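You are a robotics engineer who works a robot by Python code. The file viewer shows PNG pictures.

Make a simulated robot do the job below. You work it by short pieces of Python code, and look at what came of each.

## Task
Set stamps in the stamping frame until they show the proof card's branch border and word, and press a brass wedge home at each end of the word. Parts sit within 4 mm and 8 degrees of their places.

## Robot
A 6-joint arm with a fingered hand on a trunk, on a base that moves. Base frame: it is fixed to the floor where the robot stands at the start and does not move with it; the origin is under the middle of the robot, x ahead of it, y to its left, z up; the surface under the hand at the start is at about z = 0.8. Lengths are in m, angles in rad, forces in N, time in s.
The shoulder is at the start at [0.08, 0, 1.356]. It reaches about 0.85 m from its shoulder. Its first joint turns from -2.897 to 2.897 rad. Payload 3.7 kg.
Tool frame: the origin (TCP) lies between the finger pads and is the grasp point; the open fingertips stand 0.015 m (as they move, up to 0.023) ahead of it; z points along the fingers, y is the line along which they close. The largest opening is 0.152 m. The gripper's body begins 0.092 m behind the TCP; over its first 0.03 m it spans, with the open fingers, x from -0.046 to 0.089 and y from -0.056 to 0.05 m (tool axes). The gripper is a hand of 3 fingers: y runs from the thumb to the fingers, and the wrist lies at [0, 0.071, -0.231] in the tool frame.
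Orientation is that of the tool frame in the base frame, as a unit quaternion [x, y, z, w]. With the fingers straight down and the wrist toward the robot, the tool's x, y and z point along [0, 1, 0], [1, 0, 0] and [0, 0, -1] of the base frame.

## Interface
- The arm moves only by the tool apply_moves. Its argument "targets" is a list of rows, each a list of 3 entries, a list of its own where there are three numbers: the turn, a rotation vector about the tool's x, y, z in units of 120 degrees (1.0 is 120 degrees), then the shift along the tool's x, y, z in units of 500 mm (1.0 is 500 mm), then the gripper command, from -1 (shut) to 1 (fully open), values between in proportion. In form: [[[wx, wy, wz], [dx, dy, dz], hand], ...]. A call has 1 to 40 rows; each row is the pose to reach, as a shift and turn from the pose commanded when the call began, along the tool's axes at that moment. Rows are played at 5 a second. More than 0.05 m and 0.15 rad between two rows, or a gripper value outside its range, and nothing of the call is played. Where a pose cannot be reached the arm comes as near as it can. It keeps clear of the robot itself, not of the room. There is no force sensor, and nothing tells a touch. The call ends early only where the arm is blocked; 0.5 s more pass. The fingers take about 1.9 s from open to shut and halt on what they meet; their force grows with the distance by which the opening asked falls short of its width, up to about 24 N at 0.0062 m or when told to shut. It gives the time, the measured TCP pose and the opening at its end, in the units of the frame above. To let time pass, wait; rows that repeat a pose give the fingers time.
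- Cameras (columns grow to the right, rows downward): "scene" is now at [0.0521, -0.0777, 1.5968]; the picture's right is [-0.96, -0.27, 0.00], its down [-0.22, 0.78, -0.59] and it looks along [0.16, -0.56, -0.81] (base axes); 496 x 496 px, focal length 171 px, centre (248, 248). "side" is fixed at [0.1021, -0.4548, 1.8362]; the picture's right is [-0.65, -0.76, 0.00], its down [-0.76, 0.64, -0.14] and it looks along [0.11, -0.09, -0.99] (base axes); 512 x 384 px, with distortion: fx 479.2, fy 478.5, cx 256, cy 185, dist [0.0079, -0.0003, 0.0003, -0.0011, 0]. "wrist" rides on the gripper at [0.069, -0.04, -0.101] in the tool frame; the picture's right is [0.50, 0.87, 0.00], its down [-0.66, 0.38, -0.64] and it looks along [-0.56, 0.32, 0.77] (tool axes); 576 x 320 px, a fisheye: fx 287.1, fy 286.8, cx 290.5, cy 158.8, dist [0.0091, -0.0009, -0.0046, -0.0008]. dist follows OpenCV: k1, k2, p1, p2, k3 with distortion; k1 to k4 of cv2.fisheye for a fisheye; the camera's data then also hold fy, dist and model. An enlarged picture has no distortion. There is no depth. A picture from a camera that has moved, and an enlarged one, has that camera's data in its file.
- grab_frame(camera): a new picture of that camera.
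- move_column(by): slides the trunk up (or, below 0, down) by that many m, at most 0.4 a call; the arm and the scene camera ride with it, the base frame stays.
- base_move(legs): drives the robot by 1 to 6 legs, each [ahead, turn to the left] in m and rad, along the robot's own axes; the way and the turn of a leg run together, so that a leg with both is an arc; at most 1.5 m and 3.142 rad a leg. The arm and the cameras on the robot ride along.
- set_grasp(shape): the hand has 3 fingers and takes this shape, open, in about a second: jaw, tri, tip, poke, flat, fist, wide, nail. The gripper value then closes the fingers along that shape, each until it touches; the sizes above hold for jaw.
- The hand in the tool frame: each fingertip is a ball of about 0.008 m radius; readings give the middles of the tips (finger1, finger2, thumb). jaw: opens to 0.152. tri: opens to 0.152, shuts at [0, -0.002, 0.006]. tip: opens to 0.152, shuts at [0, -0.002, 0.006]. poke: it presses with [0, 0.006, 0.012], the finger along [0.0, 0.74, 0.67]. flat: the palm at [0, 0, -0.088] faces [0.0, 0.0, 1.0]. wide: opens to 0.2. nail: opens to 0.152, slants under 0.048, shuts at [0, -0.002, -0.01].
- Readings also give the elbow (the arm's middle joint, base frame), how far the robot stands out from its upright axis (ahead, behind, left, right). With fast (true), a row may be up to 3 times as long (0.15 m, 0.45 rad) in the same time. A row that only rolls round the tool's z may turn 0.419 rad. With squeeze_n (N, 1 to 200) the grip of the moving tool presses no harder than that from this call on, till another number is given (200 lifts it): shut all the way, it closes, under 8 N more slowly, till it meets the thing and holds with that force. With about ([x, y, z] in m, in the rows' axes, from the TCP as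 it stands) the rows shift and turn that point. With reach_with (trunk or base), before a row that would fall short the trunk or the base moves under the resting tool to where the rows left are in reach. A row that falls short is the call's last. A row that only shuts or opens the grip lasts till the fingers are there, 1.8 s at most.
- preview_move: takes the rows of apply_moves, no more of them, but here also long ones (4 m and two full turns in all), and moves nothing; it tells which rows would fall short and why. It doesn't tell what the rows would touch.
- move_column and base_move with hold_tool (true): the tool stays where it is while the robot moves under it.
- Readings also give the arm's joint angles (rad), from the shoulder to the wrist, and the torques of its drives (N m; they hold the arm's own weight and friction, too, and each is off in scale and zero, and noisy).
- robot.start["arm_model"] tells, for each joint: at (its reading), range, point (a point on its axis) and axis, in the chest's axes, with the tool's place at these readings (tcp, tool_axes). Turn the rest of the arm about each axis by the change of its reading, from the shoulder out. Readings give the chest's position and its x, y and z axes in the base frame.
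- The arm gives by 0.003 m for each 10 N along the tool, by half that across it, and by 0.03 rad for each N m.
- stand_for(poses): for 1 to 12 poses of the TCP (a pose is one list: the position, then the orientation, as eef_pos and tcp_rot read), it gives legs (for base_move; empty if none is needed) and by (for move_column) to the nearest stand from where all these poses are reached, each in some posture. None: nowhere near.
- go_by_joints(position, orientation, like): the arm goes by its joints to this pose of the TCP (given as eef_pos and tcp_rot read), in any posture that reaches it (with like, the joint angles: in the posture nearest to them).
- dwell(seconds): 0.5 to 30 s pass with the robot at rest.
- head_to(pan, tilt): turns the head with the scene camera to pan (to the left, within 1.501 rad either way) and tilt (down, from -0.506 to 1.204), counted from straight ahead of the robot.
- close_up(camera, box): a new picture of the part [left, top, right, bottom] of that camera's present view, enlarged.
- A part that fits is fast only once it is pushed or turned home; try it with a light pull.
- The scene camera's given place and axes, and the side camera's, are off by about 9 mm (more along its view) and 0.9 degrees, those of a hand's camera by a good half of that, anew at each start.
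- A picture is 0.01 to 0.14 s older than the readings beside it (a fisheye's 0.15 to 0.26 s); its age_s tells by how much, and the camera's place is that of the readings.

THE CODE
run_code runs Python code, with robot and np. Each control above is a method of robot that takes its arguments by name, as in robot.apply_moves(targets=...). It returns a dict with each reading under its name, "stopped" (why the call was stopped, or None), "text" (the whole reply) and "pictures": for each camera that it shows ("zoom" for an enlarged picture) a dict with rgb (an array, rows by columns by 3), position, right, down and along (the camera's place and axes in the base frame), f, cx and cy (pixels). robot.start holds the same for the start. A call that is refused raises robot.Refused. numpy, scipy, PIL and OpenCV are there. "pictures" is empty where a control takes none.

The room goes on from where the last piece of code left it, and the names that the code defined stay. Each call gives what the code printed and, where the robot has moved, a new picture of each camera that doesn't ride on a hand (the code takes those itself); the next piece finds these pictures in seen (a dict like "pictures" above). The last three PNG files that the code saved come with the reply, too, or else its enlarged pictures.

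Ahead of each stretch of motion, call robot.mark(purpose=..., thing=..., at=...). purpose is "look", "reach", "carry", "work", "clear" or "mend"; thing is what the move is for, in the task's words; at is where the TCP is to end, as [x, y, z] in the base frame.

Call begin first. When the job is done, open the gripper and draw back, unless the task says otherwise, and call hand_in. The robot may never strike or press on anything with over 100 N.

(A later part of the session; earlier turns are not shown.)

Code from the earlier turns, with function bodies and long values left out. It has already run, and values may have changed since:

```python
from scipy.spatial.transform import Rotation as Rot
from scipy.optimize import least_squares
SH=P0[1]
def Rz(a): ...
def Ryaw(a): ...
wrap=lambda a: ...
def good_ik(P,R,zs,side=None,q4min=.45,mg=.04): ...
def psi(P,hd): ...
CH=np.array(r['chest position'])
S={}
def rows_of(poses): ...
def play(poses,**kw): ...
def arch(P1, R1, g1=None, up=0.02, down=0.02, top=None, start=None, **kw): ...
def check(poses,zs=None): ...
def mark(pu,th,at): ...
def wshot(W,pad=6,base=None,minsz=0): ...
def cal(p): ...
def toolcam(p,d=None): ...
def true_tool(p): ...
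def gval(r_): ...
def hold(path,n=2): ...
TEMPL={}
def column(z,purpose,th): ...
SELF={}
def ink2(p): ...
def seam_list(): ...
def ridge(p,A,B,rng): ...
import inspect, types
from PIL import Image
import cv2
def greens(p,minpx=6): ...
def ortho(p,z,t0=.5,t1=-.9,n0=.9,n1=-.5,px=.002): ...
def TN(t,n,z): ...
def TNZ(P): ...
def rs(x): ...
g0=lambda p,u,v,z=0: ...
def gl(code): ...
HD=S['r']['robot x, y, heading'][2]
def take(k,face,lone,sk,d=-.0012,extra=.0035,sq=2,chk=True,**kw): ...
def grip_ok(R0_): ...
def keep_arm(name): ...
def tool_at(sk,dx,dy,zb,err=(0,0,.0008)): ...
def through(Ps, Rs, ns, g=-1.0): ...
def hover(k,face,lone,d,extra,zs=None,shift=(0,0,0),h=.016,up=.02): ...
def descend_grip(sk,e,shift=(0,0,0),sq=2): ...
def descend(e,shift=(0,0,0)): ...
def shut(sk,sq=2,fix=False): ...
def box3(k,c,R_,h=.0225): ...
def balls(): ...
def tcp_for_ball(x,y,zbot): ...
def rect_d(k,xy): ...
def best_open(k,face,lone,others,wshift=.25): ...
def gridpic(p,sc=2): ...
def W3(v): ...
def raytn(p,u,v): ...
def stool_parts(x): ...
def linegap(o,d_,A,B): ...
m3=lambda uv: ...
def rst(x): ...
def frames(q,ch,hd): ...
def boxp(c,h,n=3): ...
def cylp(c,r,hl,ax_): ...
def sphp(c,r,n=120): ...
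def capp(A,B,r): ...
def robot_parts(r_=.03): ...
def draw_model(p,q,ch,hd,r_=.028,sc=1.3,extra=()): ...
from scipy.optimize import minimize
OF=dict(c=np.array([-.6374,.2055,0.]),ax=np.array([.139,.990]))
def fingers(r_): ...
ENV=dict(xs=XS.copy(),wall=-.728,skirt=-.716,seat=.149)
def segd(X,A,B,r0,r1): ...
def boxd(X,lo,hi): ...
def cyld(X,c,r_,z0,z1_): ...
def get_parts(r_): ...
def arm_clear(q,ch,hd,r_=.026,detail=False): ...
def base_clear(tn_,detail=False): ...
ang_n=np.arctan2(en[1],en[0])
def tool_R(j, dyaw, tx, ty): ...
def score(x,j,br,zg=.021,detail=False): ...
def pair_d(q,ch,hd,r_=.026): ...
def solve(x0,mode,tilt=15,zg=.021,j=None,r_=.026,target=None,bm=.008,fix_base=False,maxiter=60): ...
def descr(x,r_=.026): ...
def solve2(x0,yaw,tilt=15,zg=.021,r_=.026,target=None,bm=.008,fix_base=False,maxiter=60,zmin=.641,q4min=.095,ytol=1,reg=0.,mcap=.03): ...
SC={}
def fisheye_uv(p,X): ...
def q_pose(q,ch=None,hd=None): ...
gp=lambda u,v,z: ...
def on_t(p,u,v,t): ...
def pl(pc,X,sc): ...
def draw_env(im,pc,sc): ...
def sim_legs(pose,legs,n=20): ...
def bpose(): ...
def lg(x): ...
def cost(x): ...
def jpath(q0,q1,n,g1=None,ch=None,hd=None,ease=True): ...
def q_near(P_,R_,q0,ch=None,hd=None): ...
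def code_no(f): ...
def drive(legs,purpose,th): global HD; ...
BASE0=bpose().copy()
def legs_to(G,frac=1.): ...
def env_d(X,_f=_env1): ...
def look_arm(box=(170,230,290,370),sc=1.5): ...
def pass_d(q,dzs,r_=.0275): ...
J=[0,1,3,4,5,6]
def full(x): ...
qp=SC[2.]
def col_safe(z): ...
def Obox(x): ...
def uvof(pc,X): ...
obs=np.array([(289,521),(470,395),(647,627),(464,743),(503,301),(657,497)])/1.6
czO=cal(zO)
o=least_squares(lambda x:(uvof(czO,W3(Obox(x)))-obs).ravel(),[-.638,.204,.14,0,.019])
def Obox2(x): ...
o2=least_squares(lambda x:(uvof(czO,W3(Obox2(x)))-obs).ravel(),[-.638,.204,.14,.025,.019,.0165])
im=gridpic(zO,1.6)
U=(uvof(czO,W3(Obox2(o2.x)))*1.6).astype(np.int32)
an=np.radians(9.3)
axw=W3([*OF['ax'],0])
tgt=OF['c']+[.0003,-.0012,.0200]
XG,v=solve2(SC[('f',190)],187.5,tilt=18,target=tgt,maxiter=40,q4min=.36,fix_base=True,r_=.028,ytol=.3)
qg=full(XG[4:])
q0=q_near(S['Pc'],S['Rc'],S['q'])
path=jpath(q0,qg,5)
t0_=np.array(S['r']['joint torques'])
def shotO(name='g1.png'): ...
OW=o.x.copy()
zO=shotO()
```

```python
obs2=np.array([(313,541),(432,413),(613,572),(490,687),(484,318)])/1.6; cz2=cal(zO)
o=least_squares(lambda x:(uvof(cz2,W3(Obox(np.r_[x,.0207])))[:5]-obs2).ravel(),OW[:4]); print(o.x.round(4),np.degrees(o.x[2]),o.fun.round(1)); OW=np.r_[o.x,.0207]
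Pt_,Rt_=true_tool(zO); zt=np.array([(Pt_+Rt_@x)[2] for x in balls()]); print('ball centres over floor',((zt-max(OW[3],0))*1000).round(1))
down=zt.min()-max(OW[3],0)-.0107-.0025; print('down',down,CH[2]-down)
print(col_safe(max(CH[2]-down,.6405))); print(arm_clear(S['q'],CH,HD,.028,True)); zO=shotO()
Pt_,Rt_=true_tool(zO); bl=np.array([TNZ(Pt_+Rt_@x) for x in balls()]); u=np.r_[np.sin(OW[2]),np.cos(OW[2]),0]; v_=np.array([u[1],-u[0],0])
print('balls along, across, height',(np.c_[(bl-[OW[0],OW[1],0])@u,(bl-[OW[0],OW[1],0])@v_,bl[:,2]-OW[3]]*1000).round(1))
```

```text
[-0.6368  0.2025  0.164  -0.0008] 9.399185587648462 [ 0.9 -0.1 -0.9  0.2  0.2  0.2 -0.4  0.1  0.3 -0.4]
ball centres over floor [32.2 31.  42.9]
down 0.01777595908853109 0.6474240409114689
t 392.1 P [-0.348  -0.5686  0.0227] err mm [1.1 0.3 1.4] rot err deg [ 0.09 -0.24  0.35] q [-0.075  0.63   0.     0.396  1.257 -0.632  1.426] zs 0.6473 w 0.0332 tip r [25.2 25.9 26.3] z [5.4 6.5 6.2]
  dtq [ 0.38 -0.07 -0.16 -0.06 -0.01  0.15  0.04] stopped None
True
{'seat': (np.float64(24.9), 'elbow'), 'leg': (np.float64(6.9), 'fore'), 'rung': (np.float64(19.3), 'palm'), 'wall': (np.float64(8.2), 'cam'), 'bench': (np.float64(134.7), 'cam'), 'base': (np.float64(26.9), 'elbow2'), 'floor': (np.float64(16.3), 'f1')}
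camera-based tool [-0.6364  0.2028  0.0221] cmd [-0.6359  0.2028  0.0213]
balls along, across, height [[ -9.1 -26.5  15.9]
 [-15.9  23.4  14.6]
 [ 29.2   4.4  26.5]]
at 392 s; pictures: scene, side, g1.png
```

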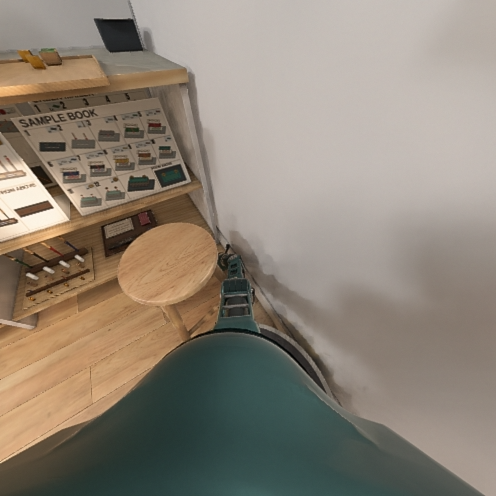

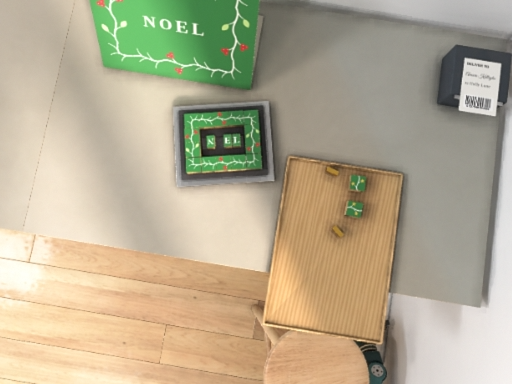

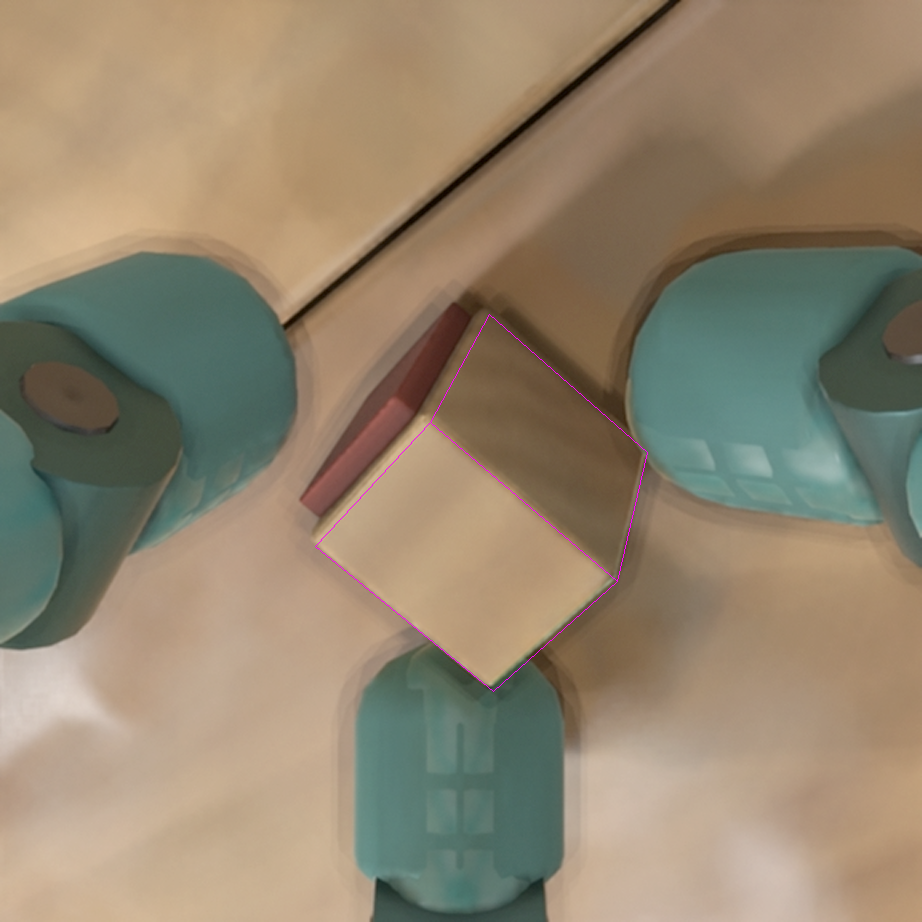

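```python
print(col_safe(CH[2]-.0027))
mark('mend','letter stamp O',S['Pc']); play([(S['Pc'],S['Rc'],-1.)]*4,squeeze_n=3); zO=shotO()
```

```text
t 392.7 P [-0.349  -0.5696  0.0203] err mm [ 0.1 -0.7  1. ] rot err deg [ 0.26 -0.29  0.22] q [-0.075  0.641  0.     0.374  1.272 -0.628  1.408] zs 0.6453 w 0.0334 tip r [25.2 25.3 26.3] z [5.4 6.3 6.2]
  dtq [-0.06 -1.38 -0.23 -0.58 -0.06  0.32 -0.21] stopped None
True
t 394.0 P [-0.35   -0.5684  0.02  ] err mm [-0.9  0.5  0.7] rot err deg [ 0.11 -0.24  0.2 ] q [-0.075  0.641  0.     0.372  1.276 -0.627  1.401] zs 0.6453 w 0.0155 tip r [18.3 17.1 15.9] z [7.3 6.4 6.4]
camera-based tool [-0.6363  0.2021  0.0192] cmd [-0.6359  0.2028  0.0193]
at 394 s; pictures: scene, side, g1.png
```

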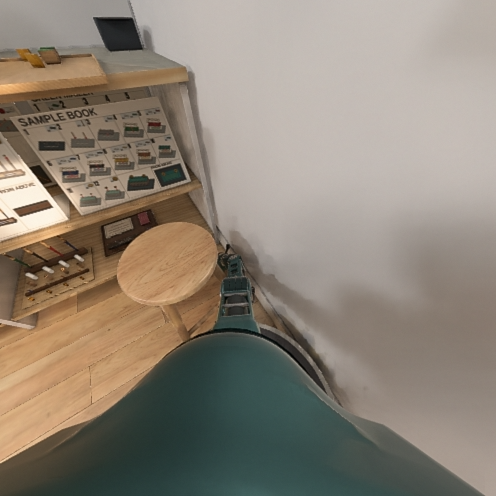

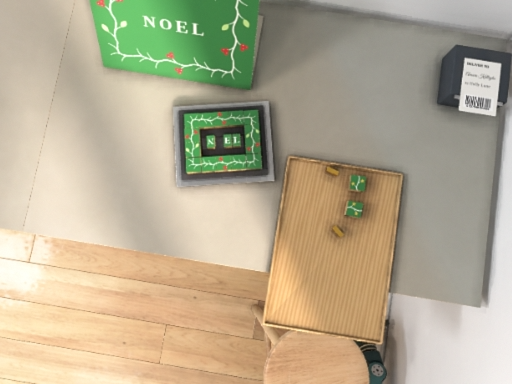

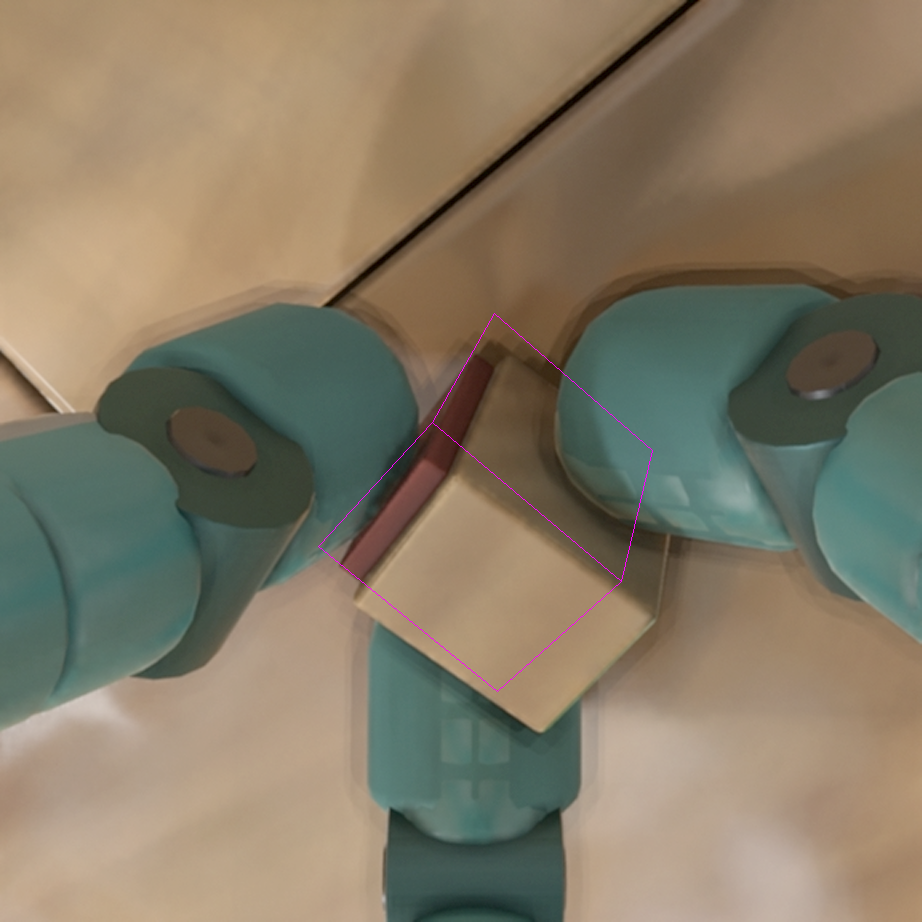

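```python
def snapO():
    z_=robot.close_up(camera='wrist',box=[255,115,345,205])['pictures']['zoom']; return z_['rgb']
def redc(im):
    f=im.astype(float); m=(f[...,0]>1.55*f[...,1])&(f[...,0]>1.45*f[...,2])&(f[...,0]>35); m=cv2.morphologyEx(m.astype(np.uint8),cv2.MORPH_OPEN,np.ones((5,5)))
    yy,xx=np.nonzero(m); return np.round([xx.mean(),yy.mean(),len(xx)],1) if len(xx) else None
i0=snapO(); print(redc(i0))
mark('mend','letter stamp O',S['Pc']+[0,0,.006]); column(CH[2]+.006,'mend','letter stamp O'); i1=snapO(); print(redc(i1))
Image.fromarray(np.hstack([gridpic({'rgb':i0},1),gridpic({'rgb':i1},1)])).save('g1.png')
```

```text
[  168.3   134.4 12843. ]
t 394.8 P [-0.3481 -0.5679  0.0242] err mm [1.  1.  1.6] rot err deg [ 0.11 -0.24  0.2 ] q [-0.075  0.628  0.     0.403  1.25  -0.632  1.435] zs 0.6486 w 0.0156 tip r [18.3 17.7 15.9] z [7.3 5.9 6.4]
[  173.8   130.5 13501. ]
at 395 s; pictures: scene, side, g1.png
```

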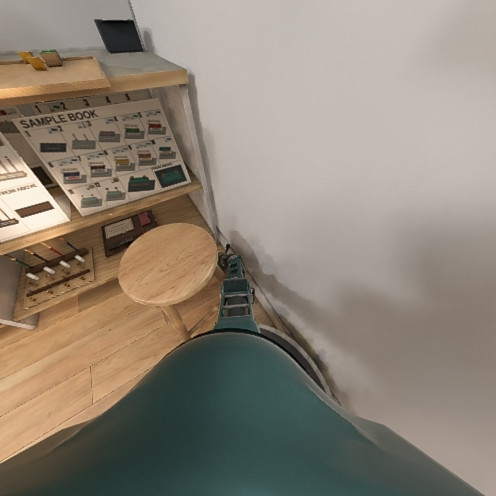

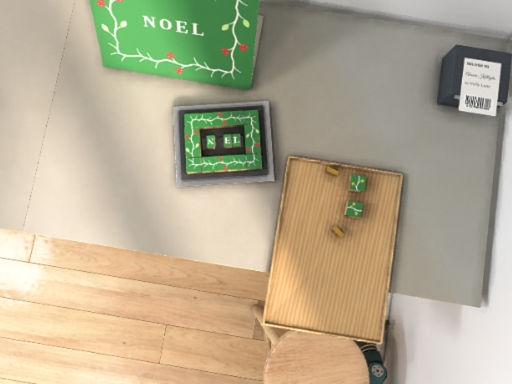

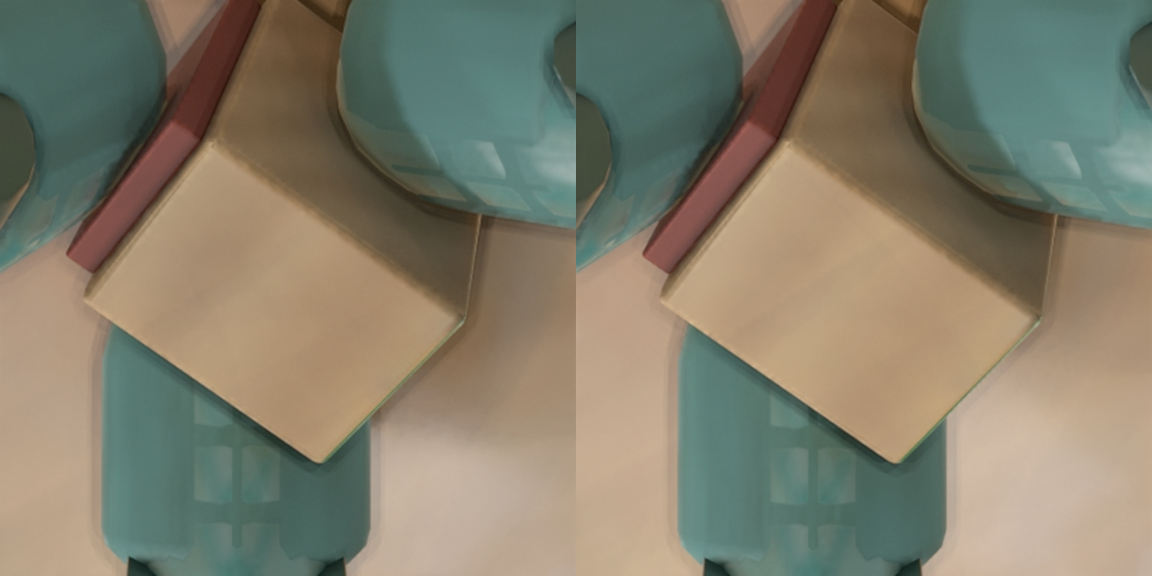

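```python
q0=q_near(S['Pc'],S['Rc'],S['q']); cl=[round(arm_clear(q0+(qp-q0)*u,CH,HD,.022)*1000,1) for u in np.linspace(0,1,6)]; print(cl,[round(arm_clear(qp,np.r_[CH[:2],z],HD,.022)*1000) for z in np.arange(CH[2],1.2,.04)])
assert min(cl)>5
path=jpath(q0,qp,5); mark('mend','letter stamp O',path[-1][0]+[0,0,.4]); play(path)
print(col_safe(CH[2]+.399)); i2=snapO(); print(redc(i2))
Image.fromarray(np.hstack([gridpic({'rgb':i1},1),gridpic({'rgb':i2},1)])).save('g1.png')
```

```text
[np.float64(7.0), np.float64(8.5), np.float64(10.0), np.float64(11.4), np.float64(11.0), np.float64(9.5)] [10, 19, 18, 18, 19, 19, 19, 17, 19, 19, 19, 19, 19, 19]
t 396.2 P [-0.3402 -0.5942  0.0488] err mm [-0.2  1.6  1.9] rot err deg [-0.17  0.08  0.27] q [-0.07   0.642  0.     0.44   1.281 -0.723  1.204] zs 0.6485 w 0.0166 tip r [18.  17.7 15.9] z [6.  5.9 6.4]
t 401.6 P [-0.3394 -0.5958  0.4471] err mm [ 0.6  0.  -0.5] rot err deg [-0.04 -0.1   0.31] q [-0.07   0.649  0.     0.421  1.295 -0.719  1.187] zs 1.0492 w 0.0171 tip r [16.7 17.7 16.7] z [6.3 5.9 5.7]
  dtq [ 0.19 -0.51 -0.1   0.67  0.06  0.03  0.01] stopped None
True
[  166.6   143.3 13046. ]
at 402 s; pictures: scene, side, g1.png
```

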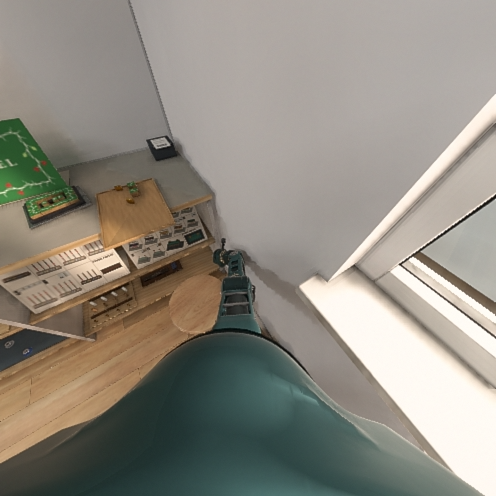

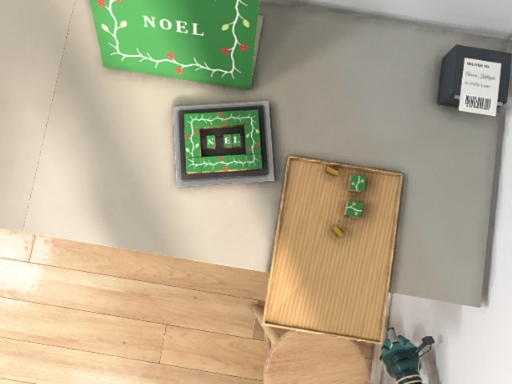

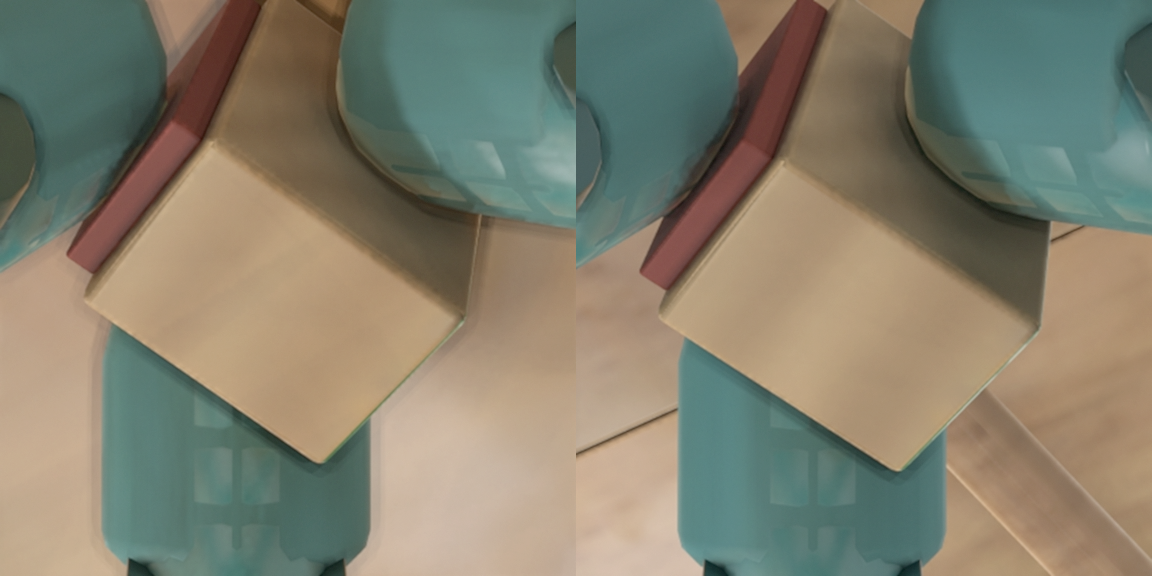

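```python
print(col_safe(1.383)); i3=snapO(); print(redc(i3))
for k_ in ('O','E','L'):
    L_,v=SELF[k_][:2]; v=np.array(v); m=v>(np.percentile(v,97)+np.median(v))/2
    print(k_,L_.shape,'ink x',(L_[m,0].min()*1000).round(1),(L_[m,0].max()*1000).round(1),'y',(L_[m,1].min()*1000).round(1),(L_[m,1].max()*1000).round(1),'grid',(L_.min(0)*1000).round(1))
for k_ in ('N','E','L'):
    L_,v=TEMPL[k_]; m=v>(np.percentile(v,97)+np.median(v))/2; print('side',k_,'y',(L_[m,1].min()*1000).round(1),(L_[m,1].max()*1000).round(1))
Image.fromarray(np.hstack([gridpic({'rgb':i2},1),gridpic({'rgb':i3},1)])).save('g1.png')
```

```text
t 406.3 P [-0.3388 -0.5954  0.7822] err mm [1.2 0.4 1.5] rot err deg [-0.04 -0.1   0.31] q [-0.068  0.654  0.     0.405  1.307 -0.716  1.171] zs 1.3823 w 0.0175 tip r [17.7 17.7 16.7] z [5.7 5.9 5.7]
  dtq [-0.36  0.84  0.09 -0.69  0.03  0.05  0.  ] stopped None
True
[  167.3   146.9 13056. ]
O (3666, 3) ink x -5.8 6.8 y -11.7 5.4 grid [ -7.  -11.7   0. ]
E (3666, 3) ink x -6.4 5.3 y -6.6 6.3 grid [ -7.  -11.7   0. ]
L (3666, 3) ink x -6.4 5.3 y -6.6 6.3 grid [ -7.  -11.7   0. ]
side N y -6.3 6.0
side E y -6.3 6.6
side L y -6.3 6.9
at 406 s; pictures: scene, side, g1.png
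```

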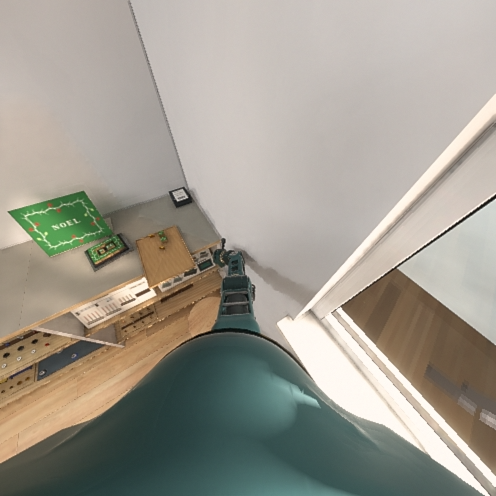

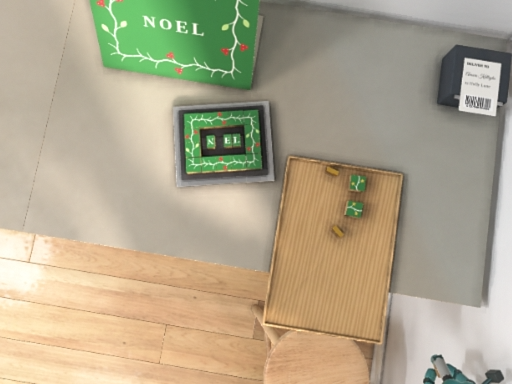

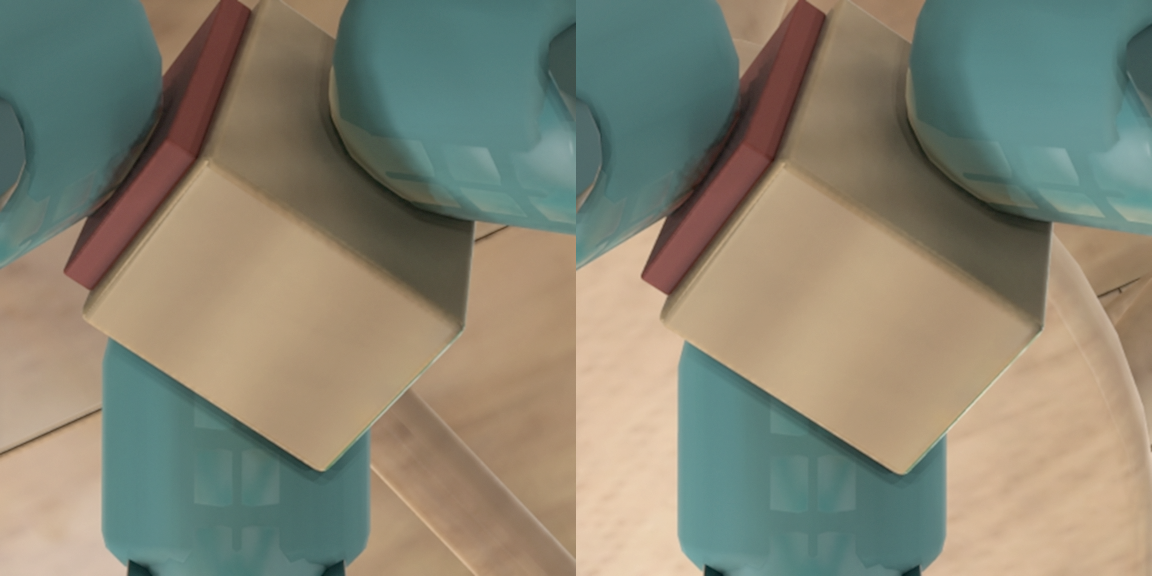

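```python
q0=q_near(S['Pc'],S['Rc'],S['q']); qs=np.array([-.40,.02,0,1.98,.9,-1.72,1.5]); n_=16; u_=np.arange(1,n_+1)/n_; u_=u_*u_*(3-2*u_)
QS=[q0+(qs-q0)*np.array([u**1.5,u**.8,0,u,u,u,u]) for u in u_]
cl=[arm_clear(q,CH,HD,.022,True) for q in QS]; print([(float(c['wall'][0]),float(c['bench'][0])) for c in cl])
path=[(*q_pose(q),-1.) for q in QS]; print(robot.preview_move(targets=rows_of(path))['text'][:60])
G2=np.r_[BASE0[:2]-.008*np.array([np.cos(BASE0[2]),np.sin(BASE0[2])]),BASE0[2]]; WP2=np.r_[G2[:2]-.06*np.array([np.cos(G2[2]),np.sin(G2[2])]),G2[2]]
def lg2(x): return [[x[0],x[1]],[0,x[2]],[x[3],x[4]],[x[5],x[6]]]
def cost2(x):
    o=sim_legs(bpose(),lg2(x),8); c=np.array([base_clear(TNZ(np.r_[p_[:2],0])[:2]) for p_ in o]); need=np.r_[np.minimum(.008+np.arange(1,9)*.008,.06),[.06]*20,[.055,.05,.05,.04]]
    return 300*np.sum((o[-1,:2]-WP2[:2])**2)+30*(o[-1,2]-WP2[2])**2+300*np.sum(np.maximum(need-c,0)**2)+.05*(abs(x[0])+abs(x[3])+abs(x[5]))+.02*np.abs(x[[1,2,4,6]]).sum()
o=minimize(cost2,[-.13,0,1.8,.6,-1.1,.12,-.5],method='Powell',options=dict(maxfev=1500)); LG2=lg2(o.x); tr=sim_legs(bpose(),LG2,5); print(np.round(LG2,3),tr[-1]-WP2)
for p_ in tr: q_=TNZ(np.r_[p_[:2],0]); print(q_[:2].round(3),round(np.degrees(ang_n-p_[2])),round(base_clear(q_[:2])*1000),round(arm_clear(qs,np.r_[p_[:2],CH[2]],p_[2],.022)*1000),TNZ(q_pose(qs,np.r_[p_[:2],CH[2]],p_[2])[0]).round(2))
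```

```text
[(20.8, 91.7), (23.9, 82.5), (27.9, 70.6), (33.4, 57.1), (40.7, 47.4), (50.1, 40.4), (61.8, 44.4), (75.5, 58.6), (90.8, 76.3), (106.7, 98.0), (122.3, 121.4), (136.6, 144.4), (147.4, 165.2), (150.9, 181.8), (152.3, 192.9), (152.8, 196.8)]
every row is in reach
fingertips at the last pose, as now be
[[-0.18   0.012]
 [ 0.     1.806]
 [ 0.643 -1.112]
 [ 0.117 -0.52 ]] [ 0.0006 -0.0002  0.0006]
[-0.41  -0.408] 31 37 171 [-0.39  0.03  0.92]
[-0.391 -0.439] 31 57 190 [-0.37  0.    0.92]
[-0.373 -0.469] 31 75 208 [-0.35 -0.03  0.92]
[-0.354 -0.5  ] 31 94 227 [-0.33 -0.06  0.92]
[-0.336 -0.531] 31 112 245 [-0.31 -0.09  0.92]
[-0.336 -0.531] 10 112 284 [-0.16 -0.13  0.92]
[-0.336 -0.531] -11 112 319 [-0.03 -0.22  0.92]
[-0.336 -0.531] -31 112 347 [ 0.06 -0.35  0.92]
[-0.336 -0.531] -52 112 375 [ 0.1  -0.5   0.92]
[-0.336 -0.531] -73 112 240 [ 0.09 -0.66  0.92]
[-0.218 -0.48 ] -60 120 373 [ 0.22 -0.51  0.92]
[-0.114 -0.403] -47 99 533 [ 0.32 -0.33  0.92]
[-0.03  -0.306] -34 93 485 [ 0.38 -0.14  0.92]
[ 0.03  -0.192] -22 103 298 [0.39 0.06 0.92]
[ 0.064 -0.068] -9 126 132 [0.36 0.25 0.92]
[ 0.067 -0.045] -3 128 106 [0.33 0.31 0.92]
[ 0.067 -0.022] 3 115 87 [0.29 0.36 0.92]
[0.064 0.002] 9 101 85 [0.25 0.4  0.92]
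[0.059 0.025] 15 85 85 [0.2  0.44 0.92]
[0.052 0.047] 21 69 85 [0.15 0.48 0.92]
at 406 s; pictures: scene, side
```

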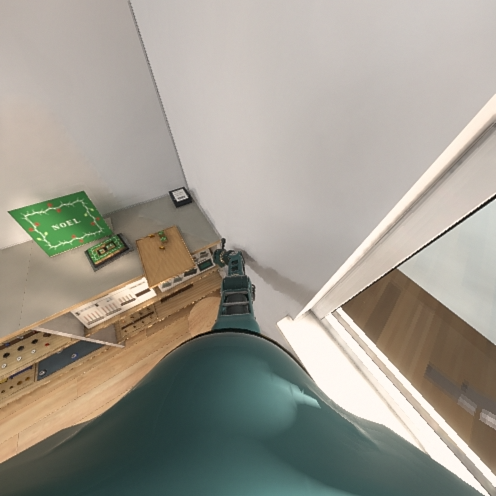

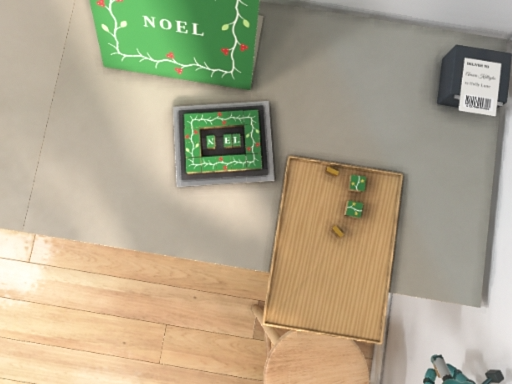

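```python
mark('mend','letter stamp O',path[-1][0]); play(path); i4=snapO(); print(redc(i4))
assert redc(i4) is not None and S['r']['grip_width']>.013
r=drive(LG2,'mend','letter stamp O'); i5=snapO(); print(redc(i5)); print(legs_to(G2),wrap(G2[2]-HD))
Image.fromarray(np.hstack([gridpic({'rgb':i4},1),gridpic({'rgb':i5},1)])).save('g1.png')
```

```text
t 410.0 P [-0.2713 -0.3142  0.9172] err mm [-1.2  0.7  1. ] rot err deg [0.22 0.1  0.23] q [-0.394  0.019  0.     1.983  0.906 -1.73   1.501] zs 1.3823 w 0.0177 tip r [16.5 17.7 16.7] z [7.1 5.9 5.7]
[  169.    139.5 12253. ]
stopped: None | at tn [0.0571 0.0449 1.3833] hd -1.2197 off plan [3.2 4.5 3.1] [0.0729, 0.0028, -1.219]
t 421.1 P [ 0.4263 -0.2552  0.9172] err mm [-1.7  0.2  1. ] rot err deg [-0.01  0.04 -0.1 ] q [-0.396  0.016  0.     1.988  0.902 -1.724  1.501] zs 1.3833 w 0.0168 tip r [15.9 17.7 15.5] z [6.  6.1 5.7]
[  169.5   139.2 13060. ]
[[0, np.float64(-0.06935097349644437)], [np.float64(0.06358428170209433), 0]] -0.0037335330138548173
at 421 s; pictures: scene, side, g1.png
```

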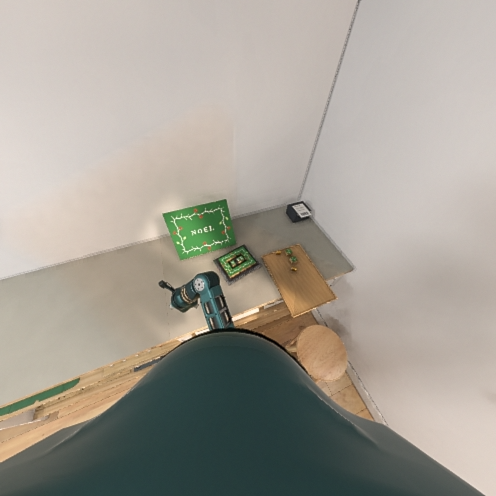

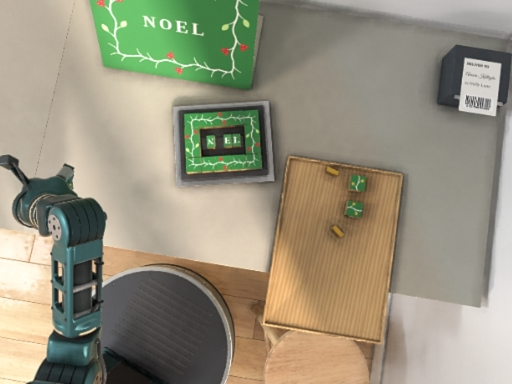

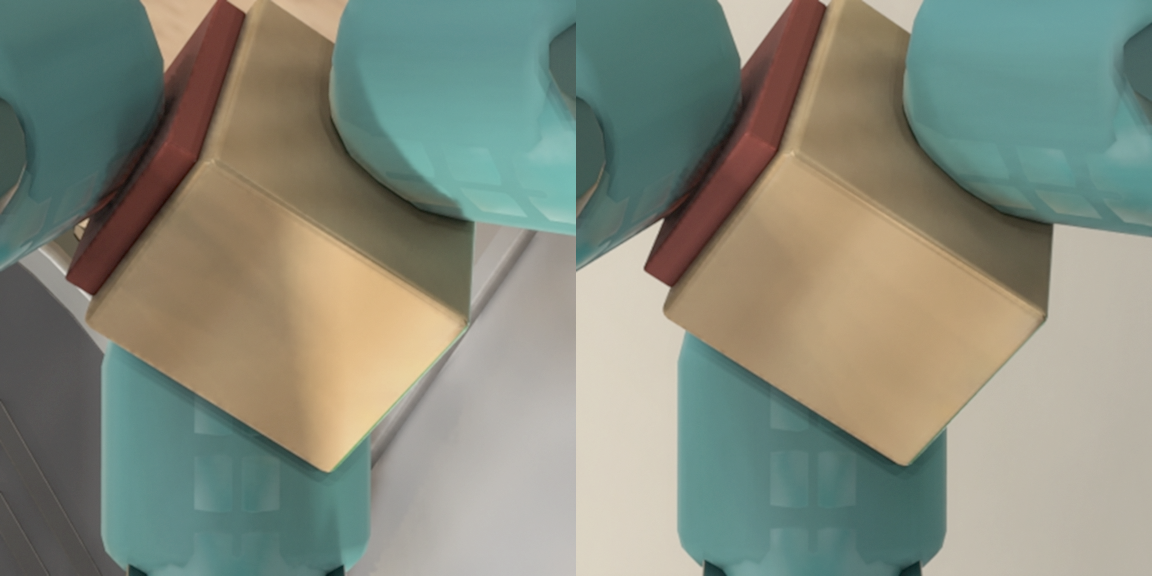

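```python
r=drive([[.066,-.08]],'mend','letter stamp O'); print(base_clear(TNZ(CH)[:2],True))
zH=robot.close_up(camera='wrist',box=[245,95,355,205])['pictures']['zoom']; zH['cam']='wrist'; Image.fromarray(gridpic(zH,1.6)).save('g1.png')
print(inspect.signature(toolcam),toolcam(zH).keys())
```

```text
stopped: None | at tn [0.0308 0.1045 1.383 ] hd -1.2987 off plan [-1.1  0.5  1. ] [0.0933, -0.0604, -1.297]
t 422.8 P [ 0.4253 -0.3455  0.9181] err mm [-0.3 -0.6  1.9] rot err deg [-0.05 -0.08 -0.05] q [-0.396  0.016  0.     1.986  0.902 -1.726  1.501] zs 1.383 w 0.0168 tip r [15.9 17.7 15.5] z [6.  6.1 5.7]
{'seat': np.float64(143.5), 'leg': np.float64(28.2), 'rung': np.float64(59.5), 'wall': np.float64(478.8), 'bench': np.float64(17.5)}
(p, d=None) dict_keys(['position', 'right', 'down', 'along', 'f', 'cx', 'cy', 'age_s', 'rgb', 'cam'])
at 423 s; pictures: scene, side, g1.png
```

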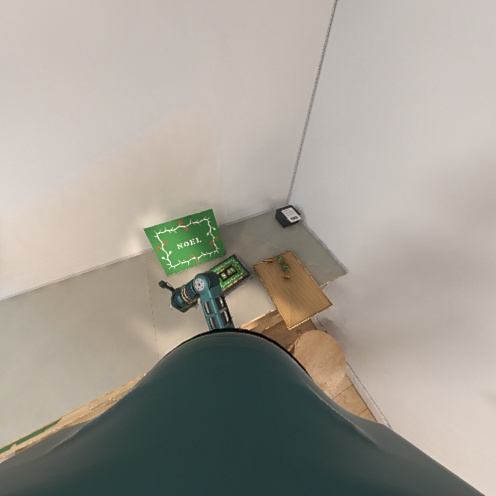

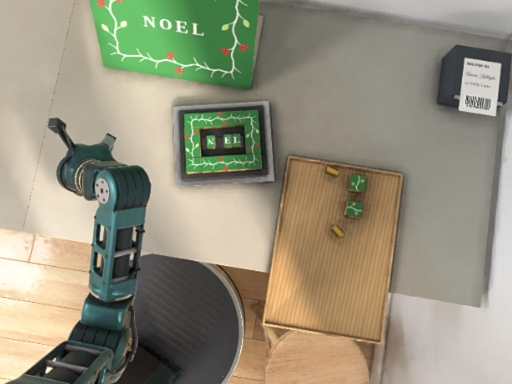

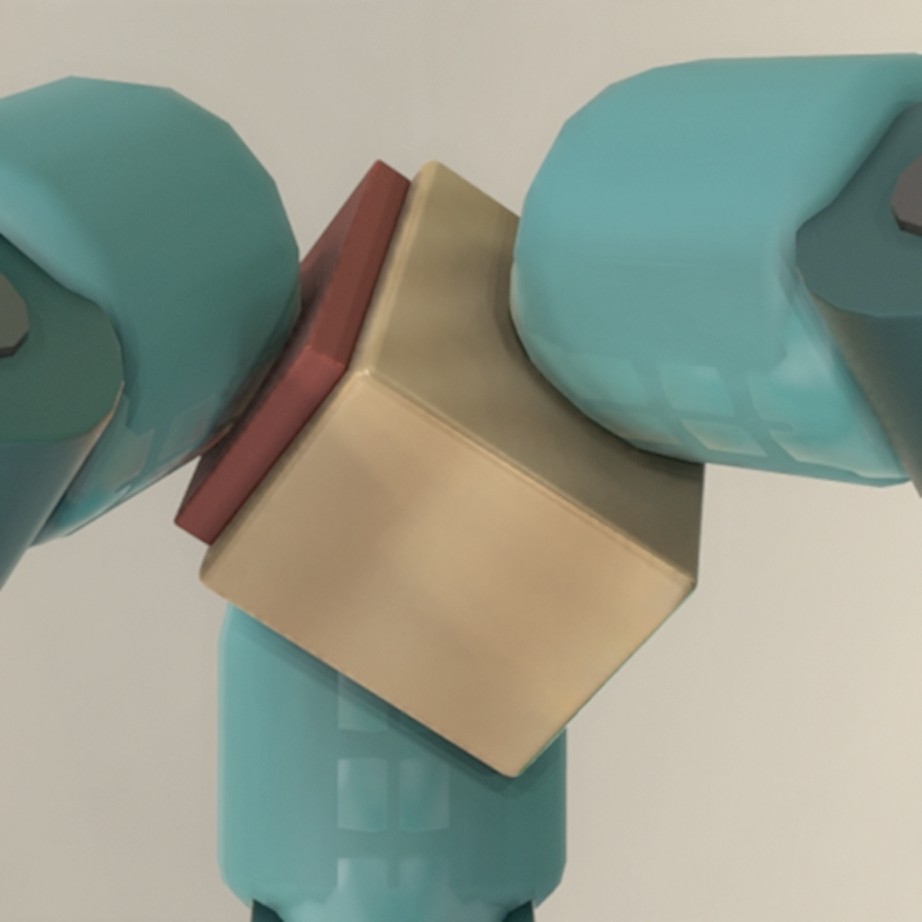

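```python
tc=toolcam(zH)
BL_=np.array([[-1,-1,-1],[1,-1,-1],[1,1,-1],[-1,1,-1],[1,-1,1],[1,1,1]])*[.00825,.01035,.0129]   # x across, y to the green face, z down
obs3=np.array([(196,577),(362,369),(700,584),(514,782),(431,155)])/1.6
def rH(x):
    U=uvof(tc,x[:3]+BL_@Rot.from_rotvec(x[3:]).as_matrix().T); d_=U[5]-U[2]; d_/=np.linalg.norm(d_); pt=np.array([704,465])/1.6-U[2]
    return np.r_[(U[:5]-obs3).ravel(),d_[0]*pt[1]-d_[1]*pt[0]]
o=least_squares(rH,[0,.003,.008,0,0,0]); cO,RO=o.x[:3],Rot.from_rotvec(o.x[3:]).as_matrix(); print((cO*1000).round(1),np.degrees(o.x[3:]).round(1),o.fun.round(1))
print('balls in block axes',((balls()-cO)@RO*1000).round(1))
for t_,n_ in ((.08,.58),(.06,.52),(.10,.55),(-.33,.50),(-.33,.54)):
    for psi_ in (45,60,75):
        c_=W3([t_,n_,.806+.0129]); sh=CH+Rz(HD)@SH; az=np.arctan2(*(c_-sh)[1::-1]); 
        hd_=az-np.radians(psi_); Rw=Ryaw(hd_)@RO.T; P_=c_-Rw@cO
        so=good_ik(P_,Rw,CH[2]); so2=good_ik(c_+[0,0,.016]-Ryaw(hd_)[:,1]*.025,Ryaw(hd_),CH[2])
        print(t_,n_,psi_,round(psi(P_,hd_)) if False else '',None if so is None else np.round(so[0] if isinstance(so,tuple) else so,2),None if so2 is None else np.round(so2[0] if isinstance(so2,tuple) else so2,2))
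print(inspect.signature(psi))
```

```text
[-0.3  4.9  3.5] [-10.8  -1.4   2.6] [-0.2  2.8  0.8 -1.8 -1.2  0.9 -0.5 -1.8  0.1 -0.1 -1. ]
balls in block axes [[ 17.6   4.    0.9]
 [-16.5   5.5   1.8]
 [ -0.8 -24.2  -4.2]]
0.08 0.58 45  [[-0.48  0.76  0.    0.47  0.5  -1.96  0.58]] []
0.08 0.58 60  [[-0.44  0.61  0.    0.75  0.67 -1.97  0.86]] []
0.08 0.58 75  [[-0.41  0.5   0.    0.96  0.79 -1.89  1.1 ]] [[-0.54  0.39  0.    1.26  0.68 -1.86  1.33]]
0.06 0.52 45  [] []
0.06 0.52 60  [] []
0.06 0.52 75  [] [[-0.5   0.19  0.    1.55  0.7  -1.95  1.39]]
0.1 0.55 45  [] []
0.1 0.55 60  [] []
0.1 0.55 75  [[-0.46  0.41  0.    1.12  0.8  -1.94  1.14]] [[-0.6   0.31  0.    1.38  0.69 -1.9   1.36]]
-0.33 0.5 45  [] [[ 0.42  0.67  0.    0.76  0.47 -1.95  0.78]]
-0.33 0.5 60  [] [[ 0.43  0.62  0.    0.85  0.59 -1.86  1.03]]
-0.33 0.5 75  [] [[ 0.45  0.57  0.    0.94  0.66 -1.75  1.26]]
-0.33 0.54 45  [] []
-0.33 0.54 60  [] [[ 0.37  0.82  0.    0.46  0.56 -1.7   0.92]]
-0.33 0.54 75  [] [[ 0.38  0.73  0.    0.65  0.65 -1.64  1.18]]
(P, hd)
at 423 s; pictures: none, as the robot has not moved
```

```python
ZB=.806; c_=W3([.07,.56,0]); sh=CH+Rz(HD)@SH; az=np.arctan2(*(c_-sh)[1::-1]); hdO=az+np.radians(40)-np.pi; RnO=Ryaw(hdO)
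low=max((cO+RO@x)[2] for x in np.array([[sx,sy,1] for sx in(-1,1) for sy in (-1,1)])*[.00825,.01035,.0129]); print(low)
PnO=c_+[0,0,ZB+low-.0008]; print(psi(PnO,hdO),[np.round(good_ik(PnO+d_,RnO,CH[2]),2) for d_ in (0,-RnO[:,1]*.04+[0,0,.02],RnO[:,0]*-.035,RnO[:,0]*.035)])
path=hold(arch(PnO,RnO,up=.001,down=.02,top=S['Pc'][2],v1=.002,acc=.010),3); assert check(path); print([np.round(TNZ(x[0]),3) for x in path])
mark('mend','letter stamp O',PnO); play(path)
zH2=robot.close_up(camera='wrist',box=[245,95,355,205])['pictures']['zoom']; zH2['cam']='wrist'; Image.fromarray(gridpic(zH2,1.6)).save('g1.png'); print('tool z',true_tool(zH2)[0][2]-ZB-low)
```

```text
0.018317933276902426
39.967322039829355 [array([[-0.49,  0.12,  0.  ,  1.61,  0.52, -1.26,  2.27]]), array([[-0.57,  0.2 ,  0.  ,  1.57,  0.48, -1.26,  2.36]]), array([[-0.57,  0.04,  0.  ,  1.7 ,  0.49, -1.24,  2.34]]), array([[-0.43,  0.2 ,  0.  ,  1.5 ,  0.55, -1.27,  2.19]])]
rows 14 margin 0.291 q4 1.61 elbow z 1.043 step 0.13
[array([0.096, 0.54 , 0.921]), array([0.094, 0.542, 0.922]), array([0.09 , 0.544, 0.922]), array([0.087, 0.547, 0.92 ]), array([0.083, 0.55 , 0.915]), array([0.079, 0.553, 0.908]), array([0.075, 0.556, 0.896]), array([0.071, 0.559, 0.874]), array([0.07 , 0.56 , 0.847]), array([0.07 , 0.56 , 0.831]), array([0.07 , 0.56 , 0.824]), array([0.07 , 0.56 , 0.824]), array([0.07 , 0.56 , 0.824]), array([0.07 , 0.56 , 0.824])]
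t 426.1 P [ 0.417  -0.3793  0.8243] err mm [-1.8 -1.   0.8] rot err deg [ 0.   0.  -0.1] q [-0.49   0.11   0.     1.621  0.524 -1.26   2.267] zs 1.3826 w 0.0168 tip r [15.9 17.7 15.5] z [6.  6.1 5.7]
tool z -0.0008672179391433221
at 426 s; pictures: scene, side, g1.png
```

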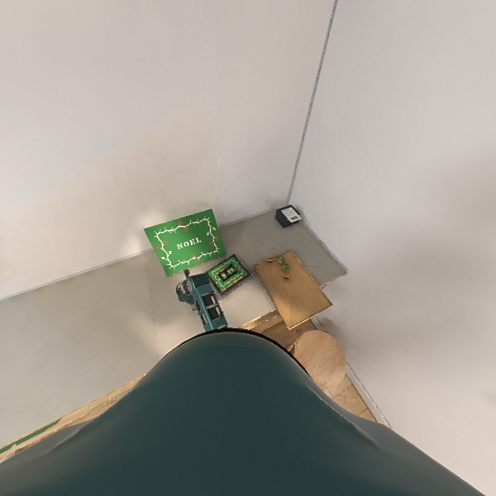

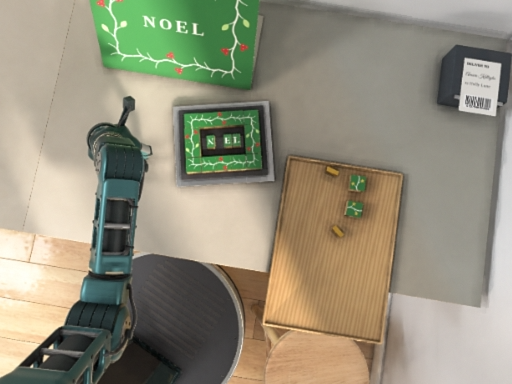

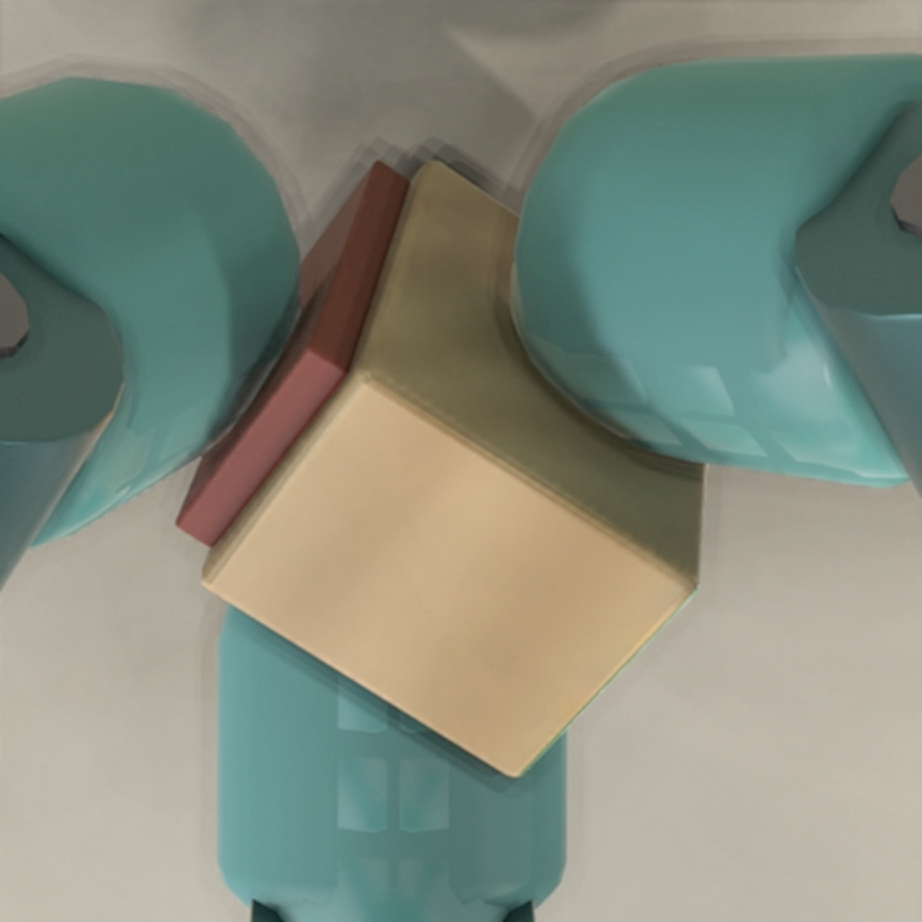

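```python
mark('mend','letter stamp O',S['Pc']); play([(S['Pc'],S['Rc'],gval(r_)) for r_ in (.024,.029,.035,.038,.038,.038)],squeeze_n=1)
zH3=robot.close_up(camera='wrist',box=[235,85,365,215])['pictures']['zoom']; zH3['cam']='wrist'; Image.fromarray(gridpic(zH3,1.6)).save('g1.png')
```

```text
t 429.0 P [ 0.417  -0.3793  0.8244] err mm [-1.8 -1.   0.9] rot err deg [ 0.   0.  -0.1] q [-0.49   0.11   0.     1.621  0.524 -1.262  2.267] zs 1.3826 w 0.0547 tip r [35.8 35.7 34.9] z [6.  5.6 5.8]
at 429 s; pictures: scene, side, g1.png
```

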